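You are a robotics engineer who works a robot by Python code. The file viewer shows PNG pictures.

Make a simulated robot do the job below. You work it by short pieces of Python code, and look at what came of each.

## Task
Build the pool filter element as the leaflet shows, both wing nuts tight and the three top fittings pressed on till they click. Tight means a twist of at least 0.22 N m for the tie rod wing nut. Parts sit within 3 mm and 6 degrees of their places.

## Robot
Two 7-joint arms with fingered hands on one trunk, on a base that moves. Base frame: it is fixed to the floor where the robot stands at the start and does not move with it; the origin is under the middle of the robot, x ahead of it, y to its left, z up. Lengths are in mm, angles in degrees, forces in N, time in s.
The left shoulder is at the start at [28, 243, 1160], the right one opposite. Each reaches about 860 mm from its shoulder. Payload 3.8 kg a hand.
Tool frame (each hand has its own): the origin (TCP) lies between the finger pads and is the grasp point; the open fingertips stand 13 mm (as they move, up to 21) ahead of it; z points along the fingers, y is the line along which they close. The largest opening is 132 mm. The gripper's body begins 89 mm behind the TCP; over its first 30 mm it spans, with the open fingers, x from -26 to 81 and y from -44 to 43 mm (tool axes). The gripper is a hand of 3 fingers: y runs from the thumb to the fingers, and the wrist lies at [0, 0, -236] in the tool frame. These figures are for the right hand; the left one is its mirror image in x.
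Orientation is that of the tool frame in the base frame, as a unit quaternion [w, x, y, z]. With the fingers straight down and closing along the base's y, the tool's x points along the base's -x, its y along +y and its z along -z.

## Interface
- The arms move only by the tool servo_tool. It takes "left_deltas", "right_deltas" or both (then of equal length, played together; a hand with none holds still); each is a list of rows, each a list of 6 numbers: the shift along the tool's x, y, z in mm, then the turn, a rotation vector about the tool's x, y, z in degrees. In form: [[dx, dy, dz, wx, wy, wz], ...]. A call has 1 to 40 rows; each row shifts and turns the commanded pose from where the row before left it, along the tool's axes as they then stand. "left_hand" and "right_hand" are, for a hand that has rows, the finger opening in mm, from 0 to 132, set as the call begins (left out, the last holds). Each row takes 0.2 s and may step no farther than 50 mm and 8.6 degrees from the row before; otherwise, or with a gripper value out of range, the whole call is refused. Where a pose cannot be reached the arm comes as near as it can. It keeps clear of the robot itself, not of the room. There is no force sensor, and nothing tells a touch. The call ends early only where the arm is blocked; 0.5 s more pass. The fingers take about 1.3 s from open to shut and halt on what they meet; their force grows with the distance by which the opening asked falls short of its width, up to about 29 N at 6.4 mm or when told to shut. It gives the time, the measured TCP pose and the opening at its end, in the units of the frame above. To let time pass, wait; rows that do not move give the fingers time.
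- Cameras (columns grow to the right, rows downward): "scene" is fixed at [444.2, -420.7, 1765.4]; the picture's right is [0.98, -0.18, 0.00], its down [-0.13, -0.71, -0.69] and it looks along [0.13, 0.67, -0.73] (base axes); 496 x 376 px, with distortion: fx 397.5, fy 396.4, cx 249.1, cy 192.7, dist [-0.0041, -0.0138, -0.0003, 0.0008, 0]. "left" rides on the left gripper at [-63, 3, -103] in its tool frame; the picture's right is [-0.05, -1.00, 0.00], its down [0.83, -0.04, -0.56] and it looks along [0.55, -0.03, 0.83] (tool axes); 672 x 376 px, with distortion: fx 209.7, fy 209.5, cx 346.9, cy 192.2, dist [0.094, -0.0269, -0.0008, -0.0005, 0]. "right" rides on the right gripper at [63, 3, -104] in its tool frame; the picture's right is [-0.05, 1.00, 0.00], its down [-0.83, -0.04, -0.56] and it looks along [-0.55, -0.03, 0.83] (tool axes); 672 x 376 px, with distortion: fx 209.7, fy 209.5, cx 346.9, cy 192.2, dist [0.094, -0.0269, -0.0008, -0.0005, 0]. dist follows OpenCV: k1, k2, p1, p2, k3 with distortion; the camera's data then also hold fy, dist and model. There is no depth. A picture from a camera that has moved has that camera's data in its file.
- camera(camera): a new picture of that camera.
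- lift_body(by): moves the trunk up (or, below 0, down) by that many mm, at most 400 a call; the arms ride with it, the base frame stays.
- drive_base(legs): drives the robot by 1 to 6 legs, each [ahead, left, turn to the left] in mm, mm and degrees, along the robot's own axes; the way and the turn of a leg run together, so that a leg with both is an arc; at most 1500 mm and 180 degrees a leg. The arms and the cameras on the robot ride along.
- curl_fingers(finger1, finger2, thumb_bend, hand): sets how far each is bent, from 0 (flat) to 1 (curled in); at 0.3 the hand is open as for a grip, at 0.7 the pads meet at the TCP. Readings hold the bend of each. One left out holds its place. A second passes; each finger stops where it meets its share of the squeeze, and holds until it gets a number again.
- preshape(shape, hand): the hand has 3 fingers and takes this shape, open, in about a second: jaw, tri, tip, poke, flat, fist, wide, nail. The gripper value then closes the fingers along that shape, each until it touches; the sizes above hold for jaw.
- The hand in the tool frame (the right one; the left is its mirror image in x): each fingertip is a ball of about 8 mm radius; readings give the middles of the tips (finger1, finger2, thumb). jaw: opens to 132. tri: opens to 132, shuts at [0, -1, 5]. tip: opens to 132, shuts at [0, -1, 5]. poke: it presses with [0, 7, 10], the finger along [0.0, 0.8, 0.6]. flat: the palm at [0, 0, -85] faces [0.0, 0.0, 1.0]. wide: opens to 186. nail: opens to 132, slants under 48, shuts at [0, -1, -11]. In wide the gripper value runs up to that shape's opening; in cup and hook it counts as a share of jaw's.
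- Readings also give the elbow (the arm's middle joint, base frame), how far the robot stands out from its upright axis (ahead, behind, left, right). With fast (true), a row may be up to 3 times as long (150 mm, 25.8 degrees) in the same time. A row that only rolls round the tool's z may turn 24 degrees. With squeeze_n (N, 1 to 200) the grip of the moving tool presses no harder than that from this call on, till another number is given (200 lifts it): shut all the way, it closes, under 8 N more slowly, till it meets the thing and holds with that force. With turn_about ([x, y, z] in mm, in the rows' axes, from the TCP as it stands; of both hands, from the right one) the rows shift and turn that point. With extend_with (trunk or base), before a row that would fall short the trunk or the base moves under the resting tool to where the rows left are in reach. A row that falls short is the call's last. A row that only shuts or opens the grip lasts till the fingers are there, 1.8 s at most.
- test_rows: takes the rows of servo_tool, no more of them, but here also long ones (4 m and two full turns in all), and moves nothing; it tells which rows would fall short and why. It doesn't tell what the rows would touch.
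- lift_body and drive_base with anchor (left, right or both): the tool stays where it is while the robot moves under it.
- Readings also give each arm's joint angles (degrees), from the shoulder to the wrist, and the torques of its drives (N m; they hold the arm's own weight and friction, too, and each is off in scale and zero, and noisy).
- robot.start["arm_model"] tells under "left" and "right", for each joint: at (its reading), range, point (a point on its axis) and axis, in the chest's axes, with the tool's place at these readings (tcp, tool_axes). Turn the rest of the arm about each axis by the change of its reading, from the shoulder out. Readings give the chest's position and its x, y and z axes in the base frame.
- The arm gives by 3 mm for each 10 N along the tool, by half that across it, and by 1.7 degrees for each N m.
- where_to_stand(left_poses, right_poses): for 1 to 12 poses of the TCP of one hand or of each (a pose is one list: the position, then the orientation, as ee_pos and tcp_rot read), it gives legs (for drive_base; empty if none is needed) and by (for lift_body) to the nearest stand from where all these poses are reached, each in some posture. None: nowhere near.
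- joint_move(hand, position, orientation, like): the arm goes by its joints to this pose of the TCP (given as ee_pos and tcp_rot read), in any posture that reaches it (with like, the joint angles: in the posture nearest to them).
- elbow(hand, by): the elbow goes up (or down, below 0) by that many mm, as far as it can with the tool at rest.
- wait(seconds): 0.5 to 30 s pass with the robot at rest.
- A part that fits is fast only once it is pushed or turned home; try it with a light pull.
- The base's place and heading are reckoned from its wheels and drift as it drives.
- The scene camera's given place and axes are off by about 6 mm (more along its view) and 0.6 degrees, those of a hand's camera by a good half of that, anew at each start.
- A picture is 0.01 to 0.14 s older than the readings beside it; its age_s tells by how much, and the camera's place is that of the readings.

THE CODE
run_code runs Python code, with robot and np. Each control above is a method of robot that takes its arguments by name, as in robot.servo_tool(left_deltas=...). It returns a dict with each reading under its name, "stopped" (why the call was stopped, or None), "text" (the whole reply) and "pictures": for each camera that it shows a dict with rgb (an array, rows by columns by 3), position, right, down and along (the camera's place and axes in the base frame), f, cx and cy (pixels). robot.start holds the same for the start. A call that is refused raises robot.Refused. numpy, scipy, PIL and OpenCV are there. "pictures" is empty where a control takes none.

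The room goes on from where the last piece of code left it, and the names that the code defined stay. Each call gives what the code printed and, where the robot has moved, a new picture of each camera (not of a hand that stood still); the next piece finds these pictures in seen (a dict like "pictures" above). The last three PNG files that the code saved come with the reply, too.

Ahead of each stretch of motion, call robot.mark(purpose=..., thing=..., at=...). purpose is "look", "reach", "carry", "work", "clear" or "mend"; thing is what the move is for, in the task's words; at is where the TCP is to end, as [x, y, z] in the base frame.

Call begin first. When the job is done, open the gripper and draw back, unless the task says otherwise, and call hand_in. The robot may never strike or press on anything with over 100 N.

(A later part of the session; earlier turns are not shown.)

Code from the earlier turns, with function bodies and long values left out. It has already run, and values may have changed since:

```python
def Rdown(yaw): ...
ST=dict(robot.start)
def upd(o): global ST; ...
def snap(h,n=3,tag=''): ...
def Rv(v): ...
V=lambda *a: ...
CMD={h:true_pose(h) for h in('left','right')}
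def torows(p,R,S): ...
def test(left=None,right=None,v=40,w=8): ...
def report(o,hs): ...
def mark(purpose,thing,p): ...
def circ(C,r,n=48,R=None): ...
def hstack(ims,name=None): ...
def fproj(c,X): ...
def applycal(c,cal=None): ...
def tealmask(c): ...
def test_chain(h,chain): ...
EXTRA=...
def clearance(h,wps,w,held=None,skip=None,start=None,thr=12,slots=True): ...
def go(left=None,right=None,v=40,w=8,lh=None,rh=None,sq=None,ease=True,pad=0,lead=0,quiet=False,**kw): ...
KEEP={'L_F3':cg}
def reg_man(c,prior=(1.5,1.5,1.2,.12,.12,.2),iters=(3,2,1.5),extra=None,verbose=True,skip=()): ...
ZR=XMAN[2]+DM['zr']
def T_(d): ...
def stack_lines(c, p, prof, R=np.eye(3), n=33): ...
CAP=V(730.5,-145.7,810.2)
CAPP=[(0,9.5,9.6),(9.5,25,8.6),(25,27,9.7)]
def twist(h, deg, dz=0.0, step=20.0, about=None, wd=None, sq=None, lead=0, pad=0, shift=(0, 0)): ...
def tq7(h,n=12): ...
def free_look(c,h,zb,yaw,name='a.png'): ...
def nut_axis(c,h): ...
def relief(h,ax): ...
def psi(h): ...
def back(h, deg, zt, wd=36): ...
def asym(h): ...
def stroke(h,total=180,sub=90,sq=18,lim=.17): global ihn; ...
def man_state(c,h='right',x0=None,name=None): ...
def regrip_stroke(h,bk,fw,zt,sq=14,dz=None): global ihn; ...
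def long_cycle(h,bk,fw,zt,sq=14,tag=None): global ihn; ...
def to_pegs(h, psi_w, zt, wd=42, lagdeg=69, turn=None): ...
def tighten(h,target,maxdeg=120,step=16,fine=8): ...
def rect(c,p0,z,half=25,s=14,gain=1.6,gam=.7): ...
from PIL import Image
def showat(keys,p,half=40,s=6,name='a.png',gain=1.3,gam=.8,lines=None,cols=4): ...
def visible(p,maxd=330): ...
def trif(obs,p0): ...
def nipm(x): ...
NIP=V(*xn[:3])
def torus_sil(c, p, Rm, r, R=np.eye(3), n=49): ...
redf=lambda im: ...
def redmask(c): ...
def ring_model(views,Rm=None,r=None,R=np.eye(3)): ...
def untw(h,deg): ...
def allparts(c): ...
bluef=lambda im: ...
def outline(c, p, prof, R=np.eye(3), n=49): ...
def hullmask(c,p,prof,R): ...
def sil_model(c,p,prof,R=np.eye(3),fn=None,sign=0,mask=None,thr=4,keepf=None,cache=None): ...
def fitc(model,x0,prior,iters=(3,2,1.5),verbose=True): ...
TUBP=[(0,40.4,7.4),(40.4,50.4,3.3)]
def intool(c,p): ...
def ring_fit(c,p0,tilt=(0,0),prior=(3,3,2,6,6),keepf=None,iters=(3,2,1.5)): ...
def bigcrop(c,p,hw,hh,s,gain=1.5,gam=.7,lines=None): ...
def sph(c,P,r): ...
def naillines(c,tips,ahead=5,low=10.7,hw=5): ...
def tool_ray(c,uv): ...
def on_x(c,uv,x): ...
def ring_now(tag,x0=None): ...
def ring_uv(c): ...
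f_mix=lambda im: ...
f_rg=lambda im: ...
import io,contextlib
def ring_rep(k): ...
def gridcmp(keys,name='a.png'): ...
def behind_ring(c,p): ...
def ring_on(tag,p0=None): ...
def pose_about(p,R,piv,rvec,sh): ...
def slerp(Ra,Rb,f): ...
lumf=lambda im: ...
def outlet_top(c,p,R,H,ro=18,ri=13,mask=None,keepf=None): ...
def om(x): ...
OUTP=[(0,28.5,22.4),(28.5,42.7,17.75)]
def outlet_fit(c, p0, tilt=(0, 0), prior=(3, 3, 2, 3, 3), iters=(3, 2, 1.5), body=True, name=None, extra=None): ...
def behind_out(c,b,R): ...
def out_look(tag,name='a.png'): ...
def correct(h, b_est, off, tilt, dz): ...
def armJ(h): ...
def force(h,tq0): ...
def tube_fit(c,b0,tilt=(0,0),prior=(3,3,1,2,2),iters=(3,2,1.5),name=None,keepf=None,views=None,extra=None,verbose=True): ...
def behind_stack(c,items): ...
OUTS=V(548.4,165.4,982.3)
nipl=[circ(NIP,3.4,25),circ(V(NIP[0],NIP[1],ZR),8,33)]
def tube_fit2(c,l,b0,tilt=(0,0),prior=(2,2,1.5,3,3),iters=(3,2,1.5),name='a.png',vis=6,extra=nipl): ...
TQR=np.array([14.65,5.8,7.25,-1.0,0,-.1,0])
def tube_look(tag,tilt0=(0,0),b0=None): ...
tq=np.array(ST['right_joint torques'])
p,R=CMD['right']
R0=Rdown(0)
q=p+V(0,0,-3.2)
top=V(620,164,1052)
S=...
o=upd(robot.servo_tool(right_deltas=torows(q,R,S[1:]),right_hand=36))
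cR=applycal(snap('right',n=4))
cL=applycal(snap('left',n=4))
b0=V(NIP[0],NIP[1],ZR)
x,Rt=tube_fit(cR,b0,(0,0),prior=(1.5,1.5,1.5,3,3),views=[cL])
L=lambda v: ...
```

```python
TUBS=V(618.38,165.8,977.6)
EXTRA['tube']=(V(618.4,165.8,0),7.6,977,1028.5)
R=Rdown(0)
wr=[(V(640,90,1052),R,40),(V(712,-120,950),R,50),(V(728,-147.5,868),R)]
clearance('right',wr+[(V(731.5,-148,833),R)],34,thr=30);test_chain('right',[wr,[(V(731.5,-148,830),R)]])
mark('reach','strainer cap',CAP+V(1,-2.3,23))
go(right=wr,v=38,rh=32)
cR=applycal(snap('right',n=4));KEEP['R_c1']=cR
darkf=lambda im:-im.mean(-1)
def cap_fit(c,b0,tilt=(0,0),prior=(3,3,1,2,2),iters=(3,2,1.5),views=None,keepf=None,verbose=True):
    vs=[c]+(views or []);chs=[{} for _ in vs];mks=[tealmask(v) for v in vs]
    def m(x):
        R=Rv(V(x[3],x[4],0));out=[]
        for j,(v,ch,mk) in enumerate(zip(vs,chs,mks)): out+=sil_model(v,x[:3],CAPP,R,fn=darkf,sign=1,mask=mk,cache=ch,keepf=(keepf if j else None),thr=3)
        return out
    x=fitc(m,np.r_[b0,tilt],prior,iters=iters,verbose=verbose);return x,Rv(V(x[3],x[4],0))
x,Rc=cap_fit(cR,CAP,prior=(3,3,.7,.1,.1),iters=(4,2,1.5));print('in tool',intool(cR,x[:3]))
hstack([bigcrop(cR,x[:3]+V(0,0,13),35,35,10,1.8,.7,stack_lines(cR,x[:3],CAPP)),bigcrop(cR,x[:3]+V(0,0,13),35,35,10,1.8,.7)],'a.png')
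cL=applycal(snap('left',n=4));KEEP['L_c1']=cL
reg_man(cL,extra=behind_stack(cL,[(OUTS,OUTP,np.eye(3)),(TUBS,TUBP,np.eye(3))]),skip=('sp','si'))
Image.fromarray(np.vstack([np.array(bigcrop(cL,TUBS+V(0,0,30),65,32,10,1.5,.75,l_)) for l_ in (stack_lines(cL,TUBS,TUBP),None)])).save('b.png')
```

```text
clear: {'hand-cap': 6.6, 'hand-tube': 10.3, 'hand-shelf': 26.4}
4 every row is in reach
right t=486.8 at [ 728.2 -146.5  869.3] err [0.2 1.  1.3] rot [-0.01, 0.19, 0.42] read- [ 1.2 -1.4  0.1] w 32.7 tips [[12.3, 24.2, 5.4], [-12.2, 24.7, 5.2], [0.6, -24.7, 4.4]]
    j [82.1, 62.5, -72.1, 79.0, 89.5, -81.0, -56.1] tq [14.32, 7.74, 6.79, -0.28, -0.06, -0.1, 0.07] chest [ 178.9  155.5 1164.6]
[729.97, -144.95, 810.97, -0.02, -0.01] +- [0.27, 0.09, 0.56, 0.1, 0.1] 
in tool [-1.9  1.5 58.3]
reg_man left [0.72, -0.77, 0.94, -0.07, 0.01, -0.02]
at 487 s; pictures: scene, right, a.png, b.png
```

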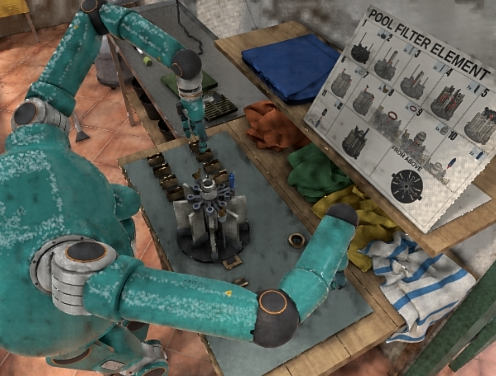

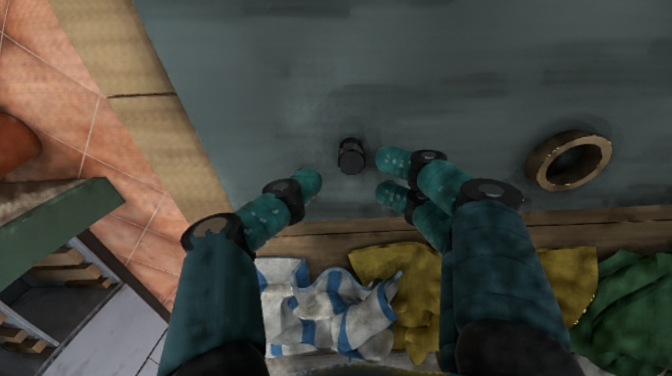

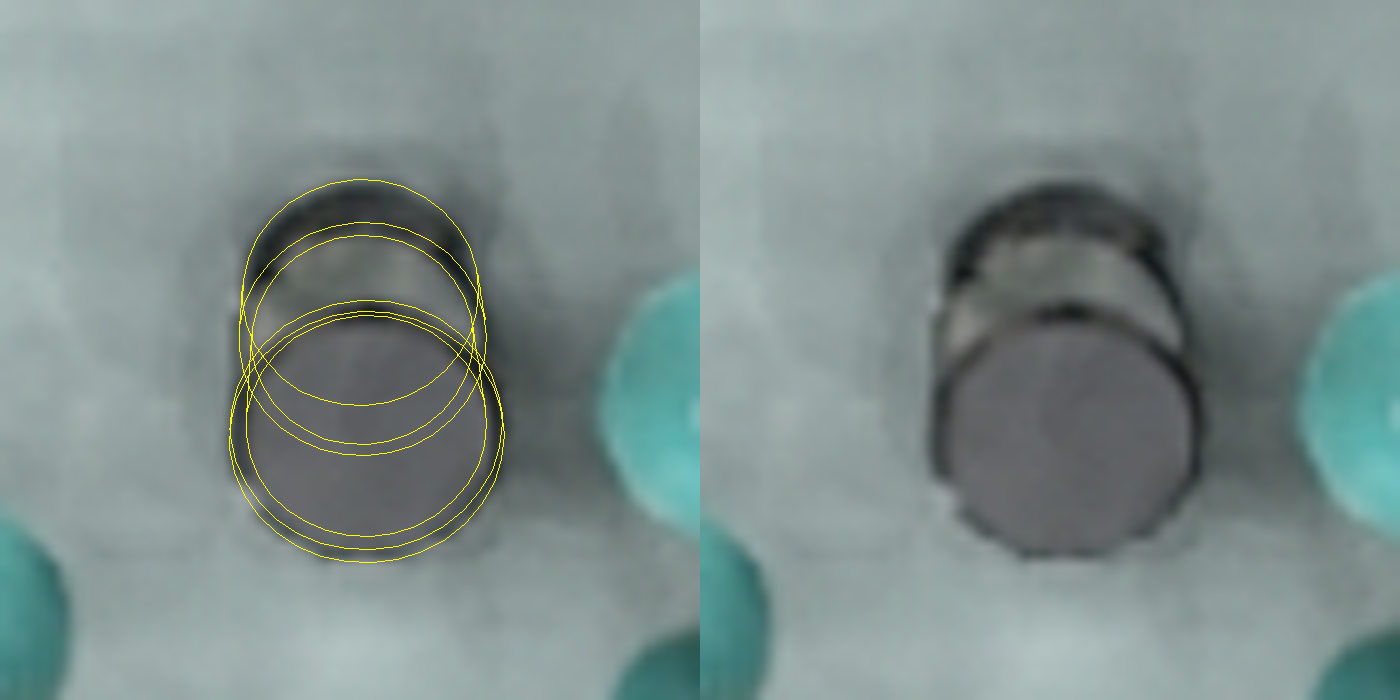

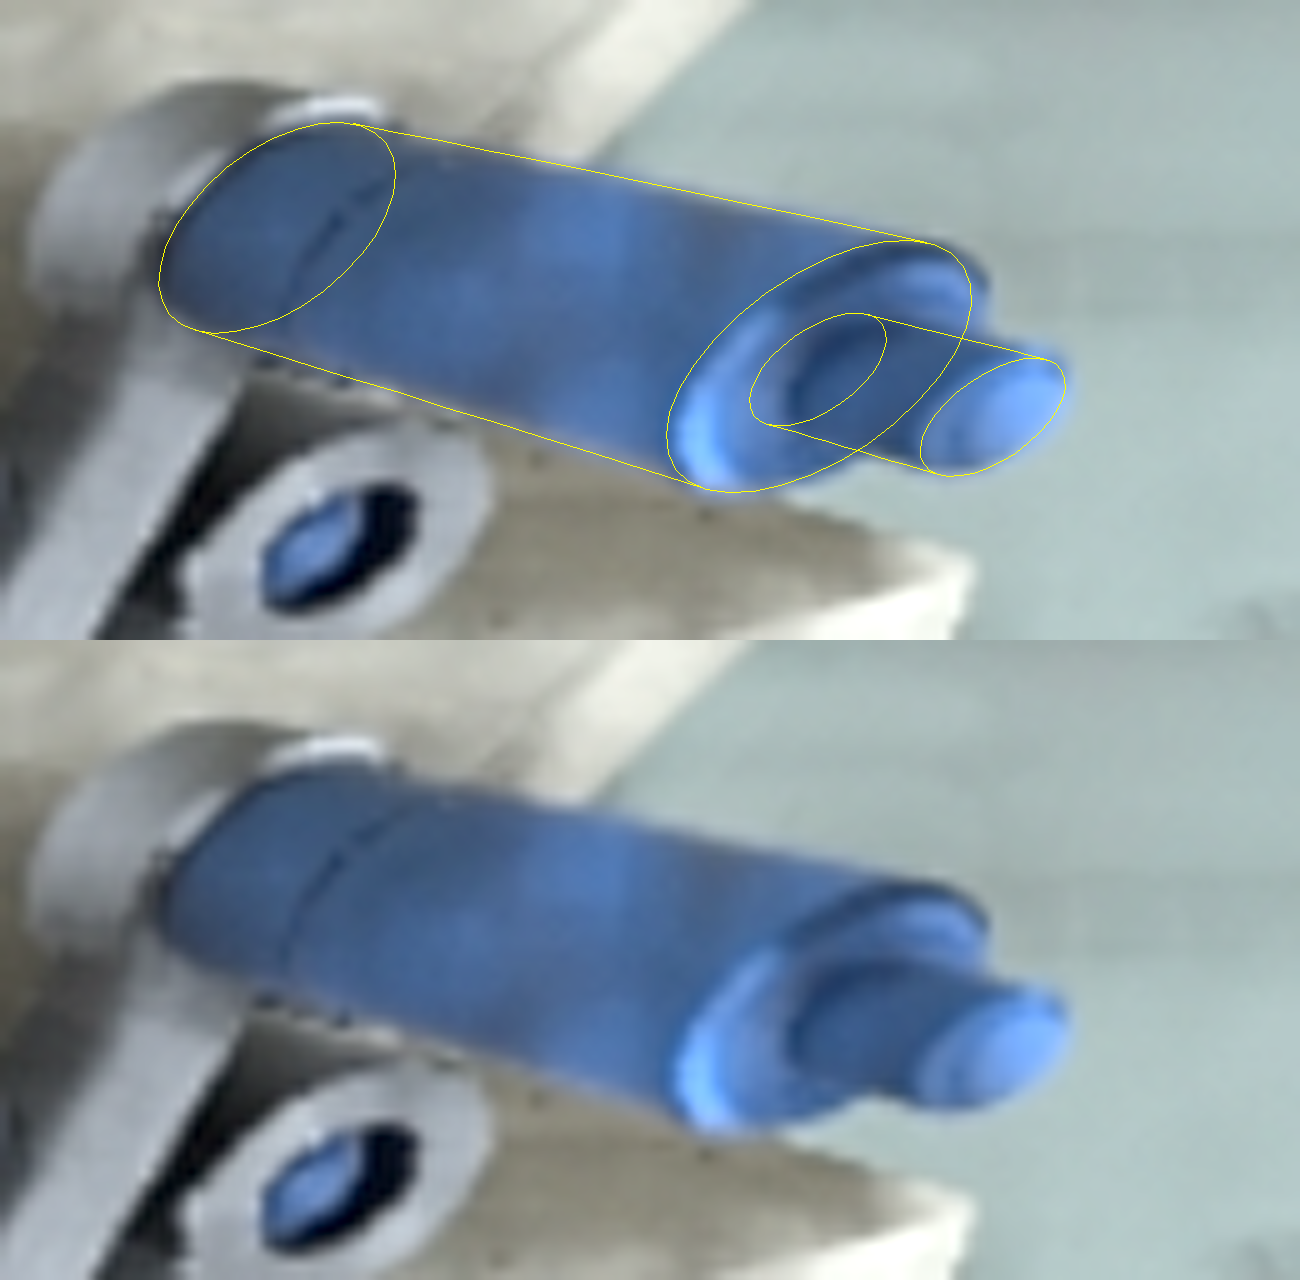

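```python
TUBP=[(0,42.0,7.4),(42.0,50.6,3.3)]
p,R=CMD['right']
tg=p+V(2.3,-.5,-35.8)
go(right=[(tg+V(0,0,20),R,8),(tg,R)],v=15,rh=27)
cR=applycal(snap('right',n=4));KEEP['R_c2']=cR
x,Rc=cap_fit(cR,x[:3],prior=(3,3,1,.1,.1),iters=(4,2,1.5));print('in tool',intool(cR,x[:3]))
hstack([bigcrop(cR,x[:3]+V(0,0,13),45,40,8,1.8,.7,stack_lines(cR,x[:3],CAPP)),bigcrop(cR,x[:3]+V(0,0,13),45,40,8,1.8,.7)],'a.png')
```

```text
right t=487.9 at [ 730.7 -148.3  833.7] err [ 0.4 -0.3  1.5] rot [-0.02, 0.31, 0.38] read- [0.4 1.  0.5] w 27.8 tips [[12.0, 21.1, 6.1], [-11.7, 21.5, 4.0], [-0.6, -22.7, 3.7]]
    j [79.3, 60.0, -72.7, 76.3, 87.6, -78.0, -56.9] tq [14.62, 8.38, 6.69, -0.33, -0.04, -0.06, 0.05] chest [ 178.9  155.7 1164.6]
[730.1, -147.29, 810.74, -0.02, -0.01] +- [0.32, 0.09, 0.53, 0.1, 0.1] 
in tool [ 0.5  1.  22.9]
at 488 s; pictures: scene, right, a.png
```

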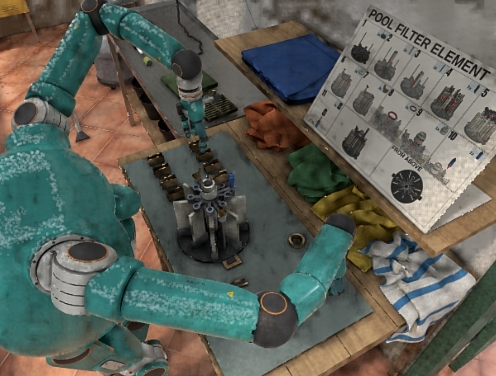

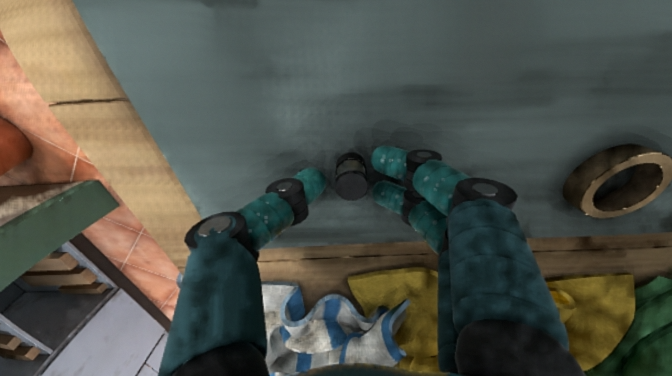

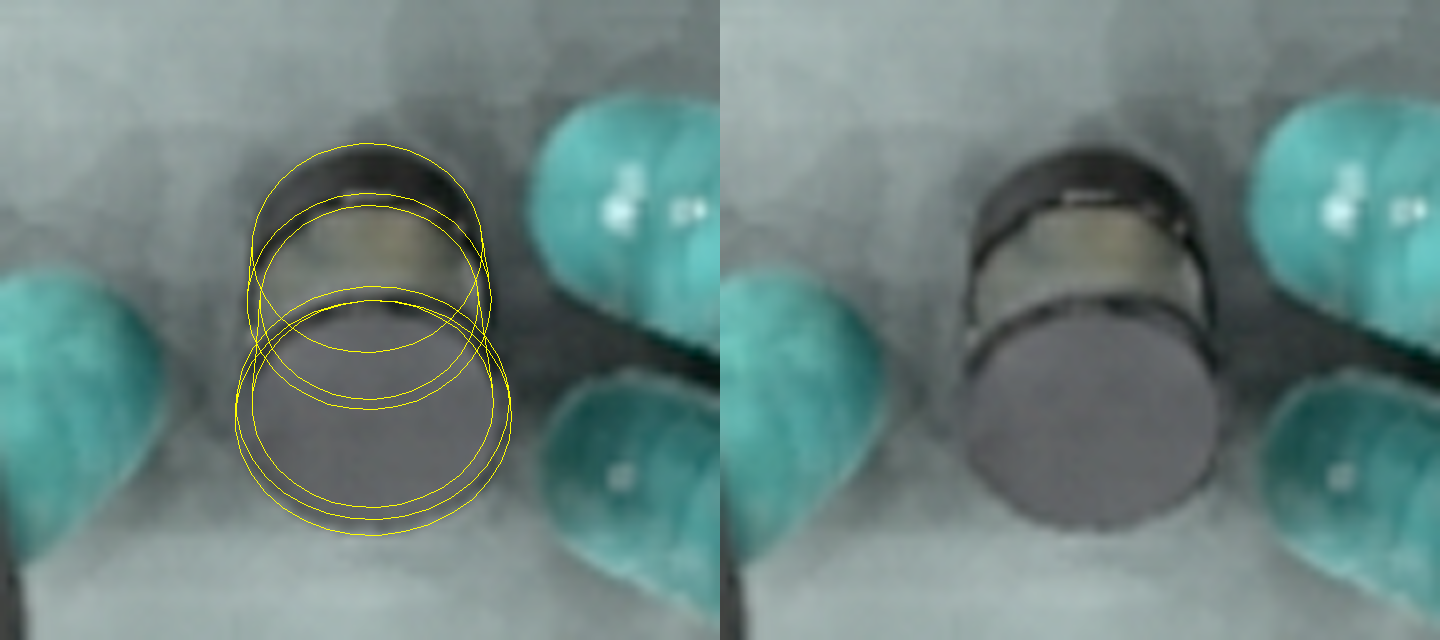

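```python
p,R=CMD['right']
go(right=[(p+V(0,-.7,0),R)],v=3,rh=0,sq=6,pad=3)
cR=applycal(snap('right',n=4));KEEP['R_c3']=cR
x,Rc=cap_fit(cR,x[:3],prior=(2,2,.7,3,3),iters=(3,2,1.5));print('in tool',intool(cR,x[:3]))
hstack([bigcrop(cR,x[:3]+V(0,0,13),45,40,8,1.8,.7,stack_lines(cR,x[:3],CAPP,Rc)),bigcrop(cR,x[:3]+V(0,0,13),45,40,8,1.8,.7)],'a.png')
```

```text
right t=489.7 at [ 731.7 -148.6  834.4] err [1.4 0.1 2.2] rot [0.04, 0.13, 0.34] read- [-1.2  0.3  0.5] w 7.8 tips [[11.8, 10.6, 5.9], [-11.8, 12.1, 4.9], [0.4, -14.6, 3.9]]
    j [79.2, 60.2, -72.6, 76.5, 87.5, -77.9, -56.9] tq [14.37, 7.65, 6.64, -0.49, 0.05, -0.17, 0.01] chest [ 178.9  155.6 1164.6]
[732.55, -147.55, 810.81, -1.59, -0.82] +- [0.52, 0.44, 0.68, 1.57, 1.55] 
in tool [-0.9  1.  23.5]
at 490 s; pictures: scene, right, a.png
```

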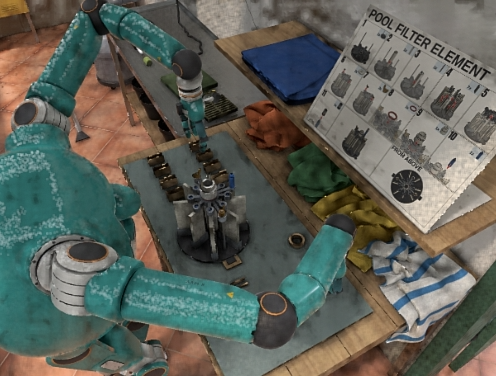

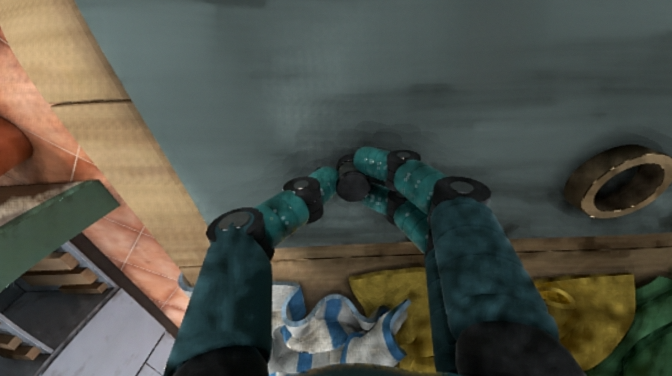

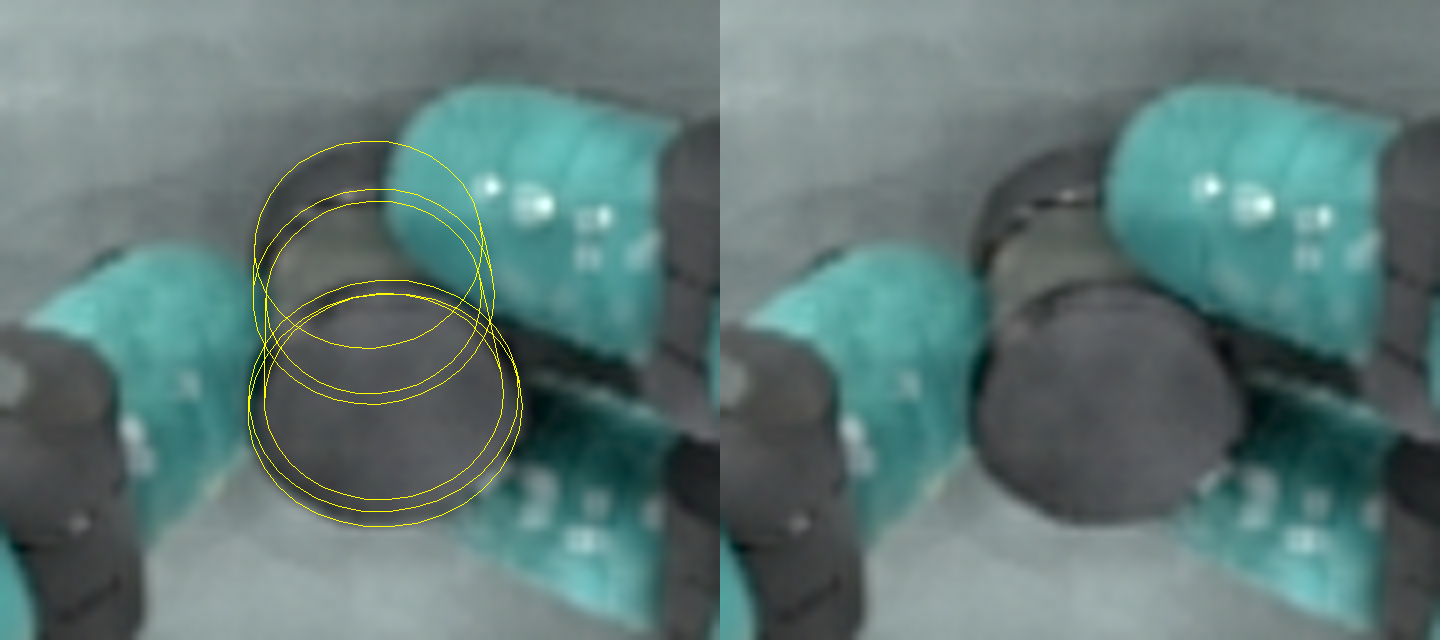

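```python
ih_cap=intool(cR,x[:3]);EXTRA.pop('cap',None)
TT=TUBS+V(0,0,50.6)
p,R=CMD['right']
wr=[(p+V(0,0,32),R,14),(V(700,-95,965),R,50),(V(625,95,1066),R,50),(V(617,158,1064),R,6),(V(616.5,164.6,1056.5),R)]
clearance('right',wr,8,thr=40);test(right=wr)
mark('carry','strainer cap',V(617.5,164.8,1043.5))
go(right=wr,v=32)
def cap_look(tag,b0=None,tilt0=(0,0),vis=8,name='a.png'):
    c=applycal(snap('right',n=4));KEEP['R_'+tag]=c;l=applycal(snap('left',n=4));KEEP['L_'+tag]=l
    b=c['tool'][0]+c['tool'][1]@ih_cap if b0 is None else b0
    for v in (c,l): reg_man(v,extra=behind_stack(v,[(OUTS,OUTP,np.eye(3)),(TUBS,TUBP,np.eye(3)),(b,CAPP,np.eye(3))]),skip=('sp','si'))
    if b0 is None: b=b+c['dv'][:3]
    x1,R=cap_fit(c,b,tilt0,prior=(2,2,.7,4,4),iters=(4,2,1.5))
    print('right only: base off tube top',np.round(x1[:3]-TT,2),'tilt',np.round(x1[3:],1),'in tool',intool(c,x1[:3]-c['dv'][:3]))
    L=lambda v:stack_lines(v,x1[:3],CAPP,R)+stack_lines(v,TUBS,TUBP)
    top=np.hstack([np.array(bigcrop(c,x1[:3]+V(0,0,3),45,42,9,1.8,.7,l_)) for l_ in (L(c),None)])
    bot=np.hstack([np.array(bigcrop(l,x1[:3]+V(0,0,-4),45,30,9,1.5,.75,l_)) for l_ in (L(l),None)])
    Image.fromarray(np.vstack([top,bot])).save(name);return c,l,x1
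cR,cL,x=cap_look('c4')
```

```text
clear: {'hand-tube': 15.7, 'hand-shelf': 25.2, 'hand-outlet': 35.1}
13 rows: every row is in reach
right fingertips at the last pose, as now bent (base frame): [[523.0, 351.0, 1053.0], [546.0, 359.0, 1054.0], [542.0, 331.0, 1055.0]]
right t=493.3 at [ 616.7  165.4 1060.4] err [0.2 0.8 3.9] rot [-0.07, 0.17, 0.22] read- [-0.  -0.5 -0.9] w 8.4 tips [[11.9, 11.5, 5.0], [-11.8, 12.1, 4.9], [-0.4, -13.5, 4.0]]
    j [109.9, 36.2, -67.5, 90.9, 101.7, -98.2, -10.3] tq [14.28, 6.01, 7.16, -1.5, -0.03, -0.06, 0.01] chest [ 179.   155.6 1164.6]
reg_man right [-0.36, -1.23, 0.55, -0.0, -0.01, -0.02]
reg_man left [0.55, -0.41, 1.26, -0.04, -0.03, -0.01]
[617.54, 165.01, 1037.41, -1.85, -1.49] +- [0.78, 0.44, 0.68, 1.6, 2.17] 
right only: base off tube top [-0.8 -0.8  9.2] tilt [-1.8 -1.5] in tool [-1.3  0.8 23.6]
at 493 s; pictures: scene, right, a.png
```

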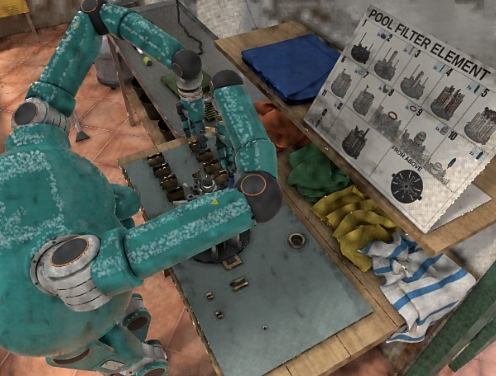

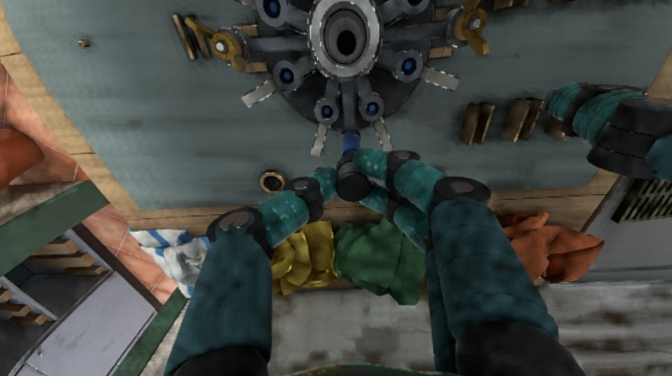

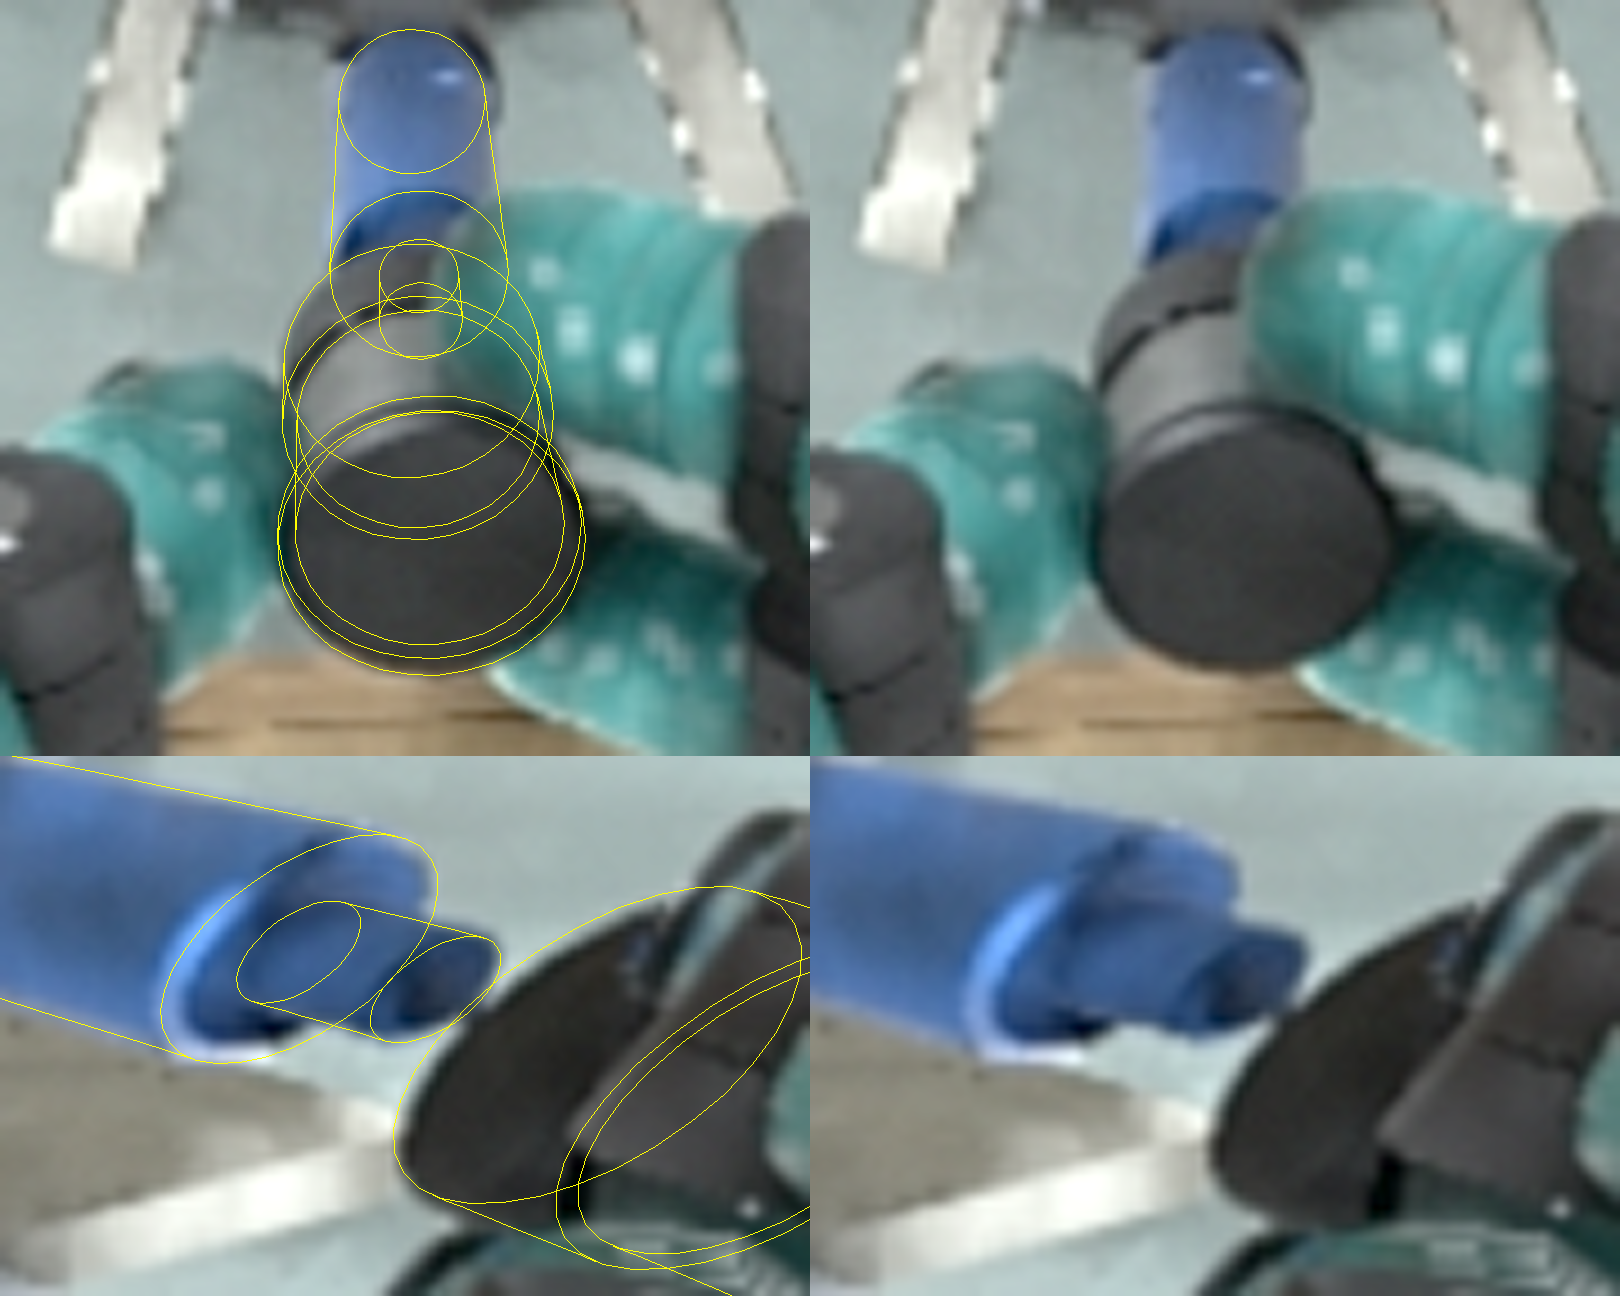

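```python
def reg_tube(v,keepf=None,prior=(.8,.8,.8)):
    # last bit of a camera's place from the tube's own outline
    dv0=v['dv'].copy();ch={};mk=tealmask(v)
    def m(y):
        v['dv']=dv0+np.r_[y,0,0,0];applycal(v)
        return sil_model(v,TUBS,TUBP,np.eye(3),fn=bluef,sign=1,mask=mk,cache=ch,keepf=keepf,thr=4)
    y=fitc(m,np.zeros(3),prior,iters=(2,1.5));m(y);return y
def cap_joint(c,l,x0,name='a.png'):
    fc=behind_stack(l,[(x0[:3],CAPP,np.eye(3))]);reg_tube(l,lambda L:~fc(L))
    fr=behind_stack(c,[(x0[:3],CAPP,np.eye(3))]);reg_tube(c,lambda L:~fr(L),(.5,.8,.3))
    ch={};m1=tealmask(c);d=l['position']-x0[:3];az=np.arctan2(d[1],d[0]);th=np.linspace(0,2*np.pi,49)
    da=np.degrees((th-az+np.pi)%(2*np.pi)-np.pi);kp=(da>-62)&(da<88)
    def m(x):
        R=Rv(V(x[3],x[4],0));out=sil_model(c,x[:3],CAPP,R,fn=darkf,sign=1,mask=m1,cache=ch,thr=3)
        L=circ(x[:3],CAPP[0][2],49,R);U=fproj(l,L);T=np.gradient(U,axis=0);N=np.c_[T[:,1],-T[:,0]];sg=1 if ((U-U.mean(0))*N).sum()>0 else -1
        return out+[(l,L,dict(fn=darkf,sign=-sg,thr=4,tang=.7,keep=kp))]
    x=fitc(m,x0,(2,2,1.5,3,3),iters=(3,2,1.5));R=Rv(V(x[3],x[4],0))
    print('joint: base off tube top',np.round(x[:3]-TT,2),'tilt',np.round(x[3:],1),'in tool',intool(c,x[:3]-c['dv'][:3]))
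    L=lambda v:stack_lines(v,x[:3],CAPP,R)+stack_lines(v,TUBS,TUBP)
    top=np.hstack([np.array(bigcrop(c,x[:3]+V(0,0,3),45,42,9,1.8,.7,l_)) for l_ in (L(c),None)])
    bot=np.hstack([np.array(bigcrop(l,x[:3]+V(0,0,-2),45,30,9,1.5,.75,l_)) for l_ in (L(l),None)])
    Image.fromarray(np.vstack([top,bot])).save(name);return x
CAPP=[(0,9.5,9.45),(9.5,25,8.6),(25,27,9.55)]
xj=cap_joint(cR,cL,x)
```

```text
[-0.05, 0.43, 1.07] +- [0.09, 0.45, 0.43] 
[0.16, -0.34, 0.02] +- [0.25, 0.11, 0.3] 
[616.71, 164.83, 1038.39, -1.36, -0.33] +- [0.18, 0.23, 0.21, 1.31, 0.84] 
joint: base off tube top [-1.7 -1.  10.2] tilt [-1.4 -0.3] in tool [-0.3  1.  22.6]
at 493 s; pictures: a.png
```

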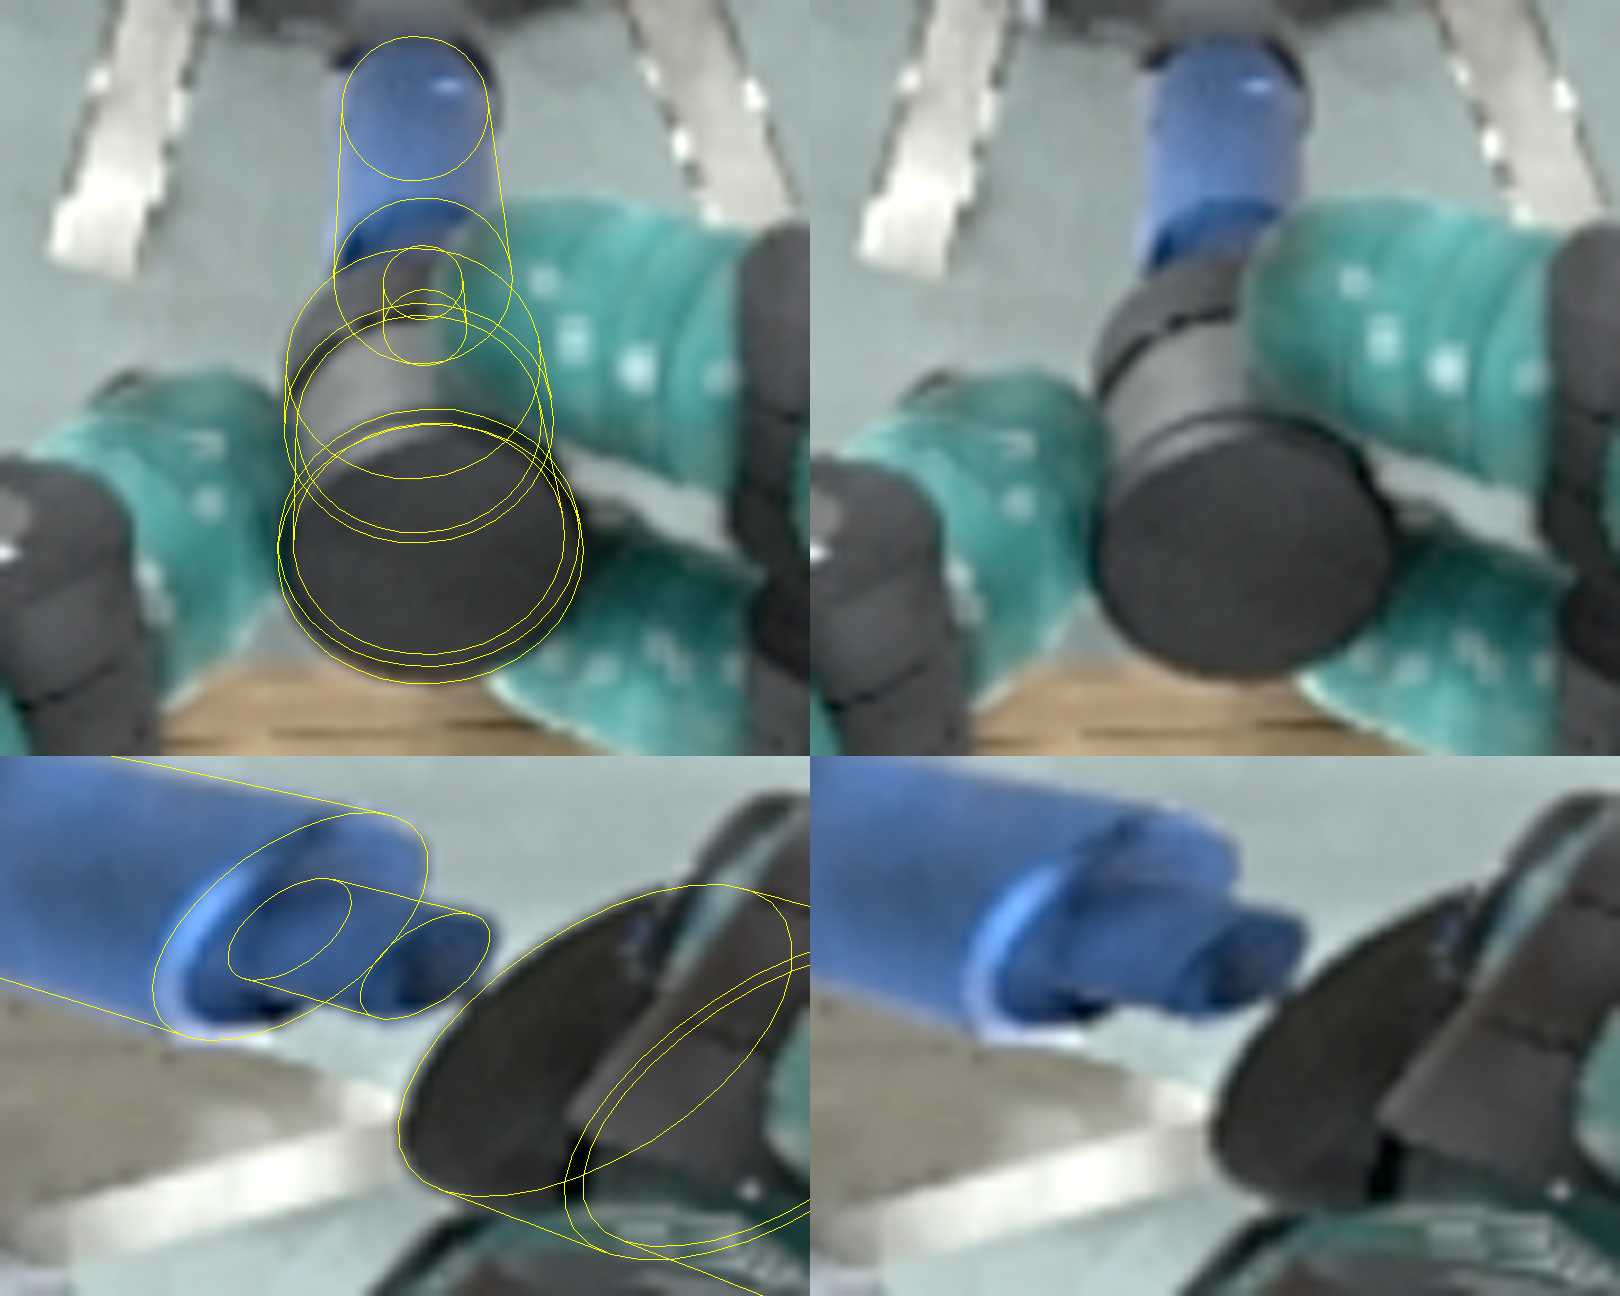

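```python
ih_cap=V(-.5,1.0,23.0)
q=correct('right',xj[:3]-cR['dv'][:3],(-1.7,-.85),(-2.4,-.5),6.3)
go(right=[q],v=3,w=2)
with contextlib.redirect_stdout(io.StringIO()): cR,cL,x=cap_look('c5')
print(np.round(x[:3]-TT,2),np.round(x[3:],1))
xj=cap_joint(cR,cL,x)
```

```text
right t=494.5 at [ 618.9  165.8 1052.2] err [0.5 1.3 2.1] rot [-0.02, 0.02, 0.33] read- [-0.5 -0.7  0.9] w 8.4 tips [[11.9, 11.5, 5.0], [-11.8, 12.1, 4.9], [-0.4, -13.5, 4.0]]
    j [108.2, 37.2, -66.8, 91.7, 101.3, -96.3, -10.9] tq [14.59, 5.87, 6.89, -1.59, 0.0, -0.1, 0.01] chest [ 178.9  155.7 1164.6]
[-0.6  0.4  3.2] [0.8 3.3]
[0.02, 0.53, 0.96] +- [0.1, 0.47, 0.53] 
[0.06, 0.11, 0.0] +- [0.3, 0.1, 0.3] 
[618.86, 166.02, 1031.8, 0.33, -0.12] +- [0.24, 0.32, 0.23, 1.24, 1.02] 
joint: base off tube top [0.5 0.2 3.6] tilt [ 0.3 -0.1] in tool [-0.5  0.7 22.5]
at 495 s; pictures: scene, right, a.png
```

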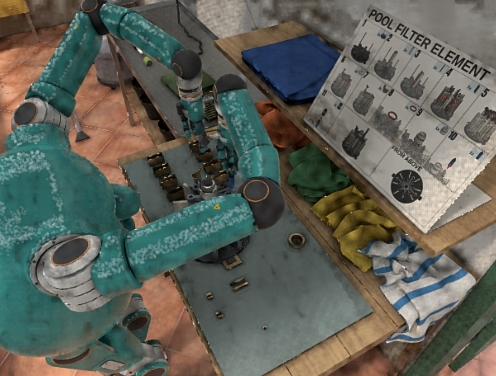

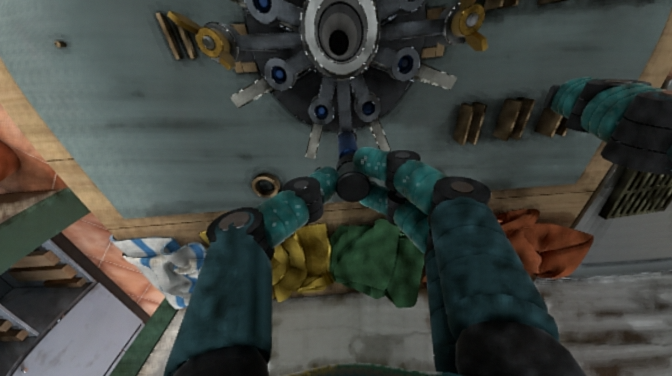

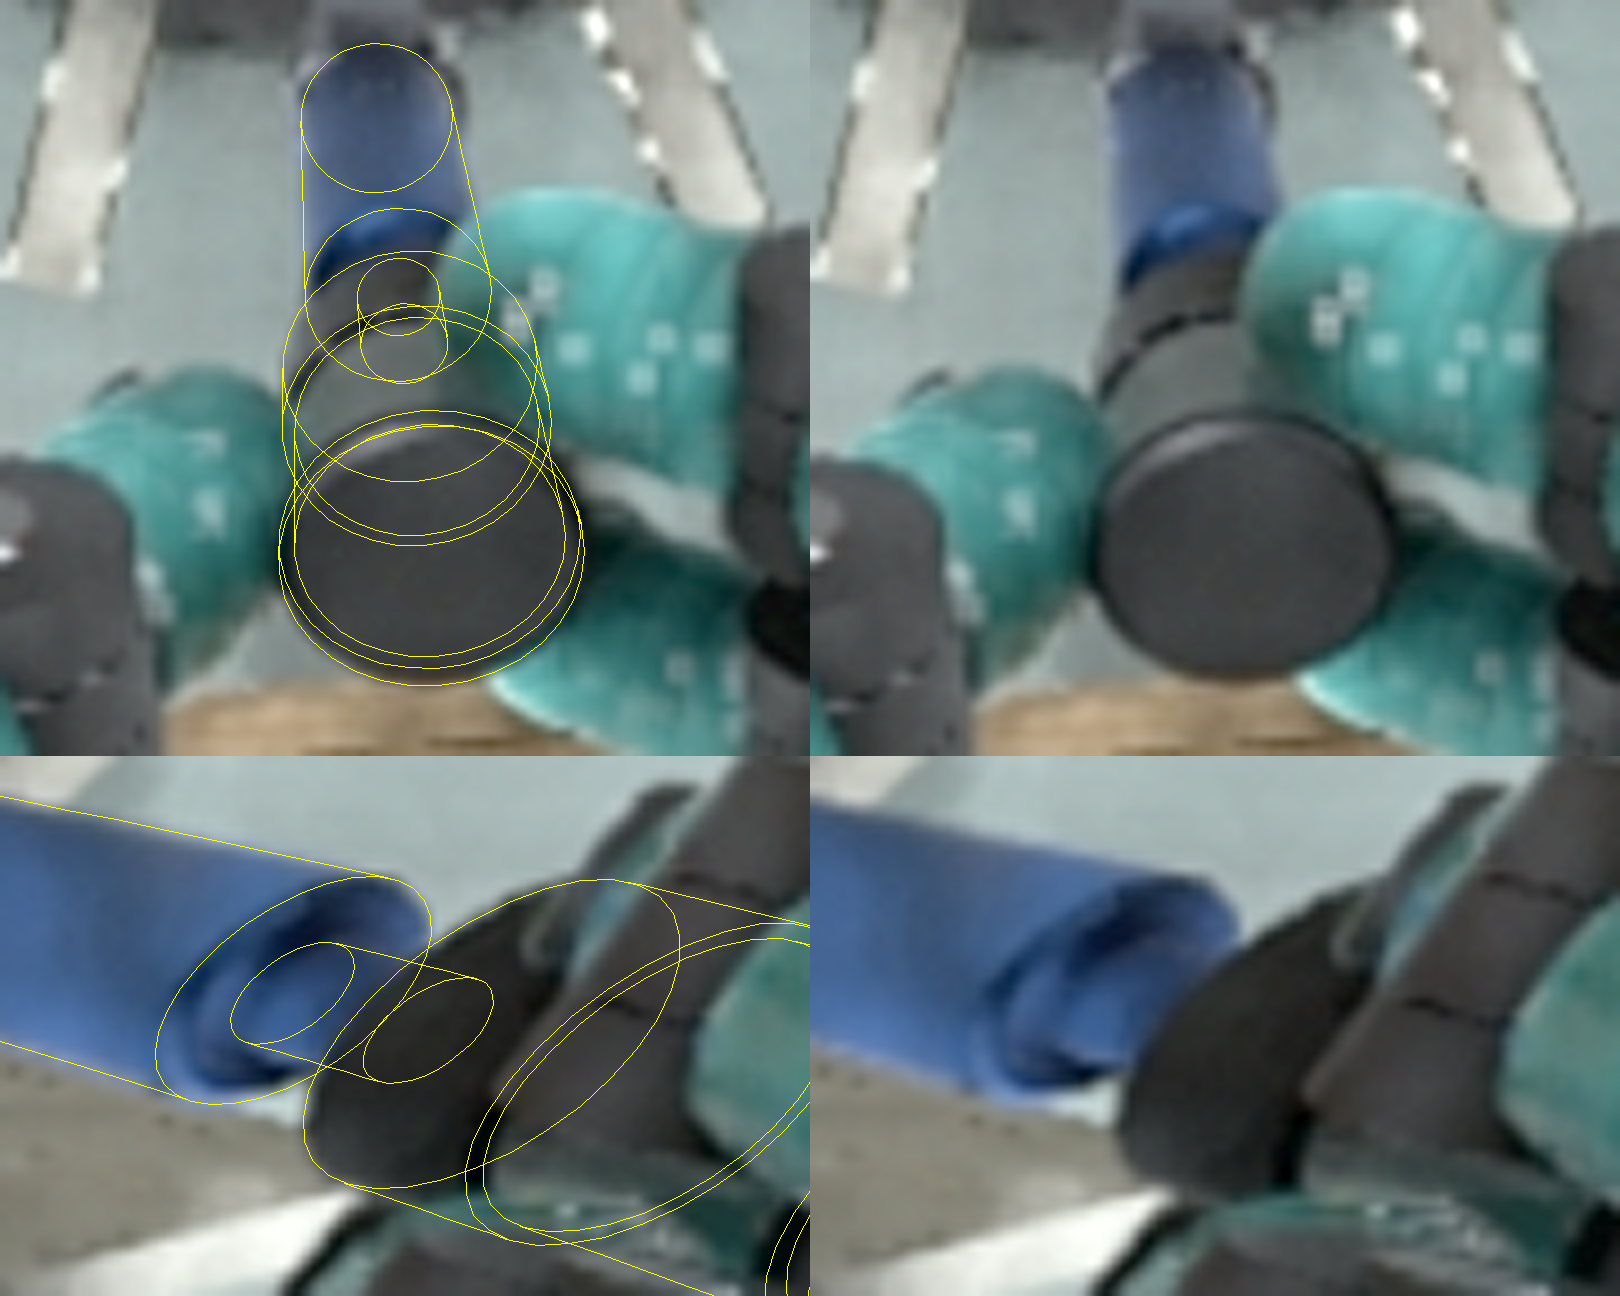

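```python
TQR=np.array([14.5,5.8,6.95,-1.5,0,-.1,0])
p,R=CMD['right']
go(right=[(p+V(-.3,-.3,-1.5),R,1),(p+V(-.3,-.4,-8),R)],v=3)
print('force',force('right',TQR))
with contextlib.redirect_stdout(io.StringIO()): cR,cL,x=cap_look('c6')
print(np.round(x[:3]-TT,2),np.round(x[3:],1))
xj=cap_joint(cR,cL,x)
```

```text
right t=495.6 at [ 618.3  164.9 1043.6] err [0.2 0.8 1.5] rot [-0.08, 0.12, 0.35] read- [-0.3 -0.5  0.8] w 8.4 tips [[11.9, 11.5, 5.0], [-11.8, 12.1, 4.9], [0.5, -13.1, 3.7]]
    j [107.3, 37.1, -67.2, 92.3, 100.5, -95.7, -10.7] tq [14.68, 5.93, 7.04, -1.26, -0.11, -0.06, 0.03] chest [ 178.9  155.7 1164.5]
force [-0.1 -0.1 -0.3]
[ 0.7 -0.4 -6.2] [0.7 0.3]
[-0.2, 0.16, 0.64] +- [0.11, 0.5, 0.59] 
[0.37, -0.15, 0.03] +- [0.33, 0.17, 0.3] 
[618.96, 165.71, 1022.03, 1.04, 2.24] +- [0.19, 0.25, 0.28, 1.38, 1.01] 
joint: base off tube top [ 0.6 -0.1 -6.2] tilt [1.  2.2] in tool [-0.2  1.2 23. ]
at 496 s; pictures: scene, right, a.png
```

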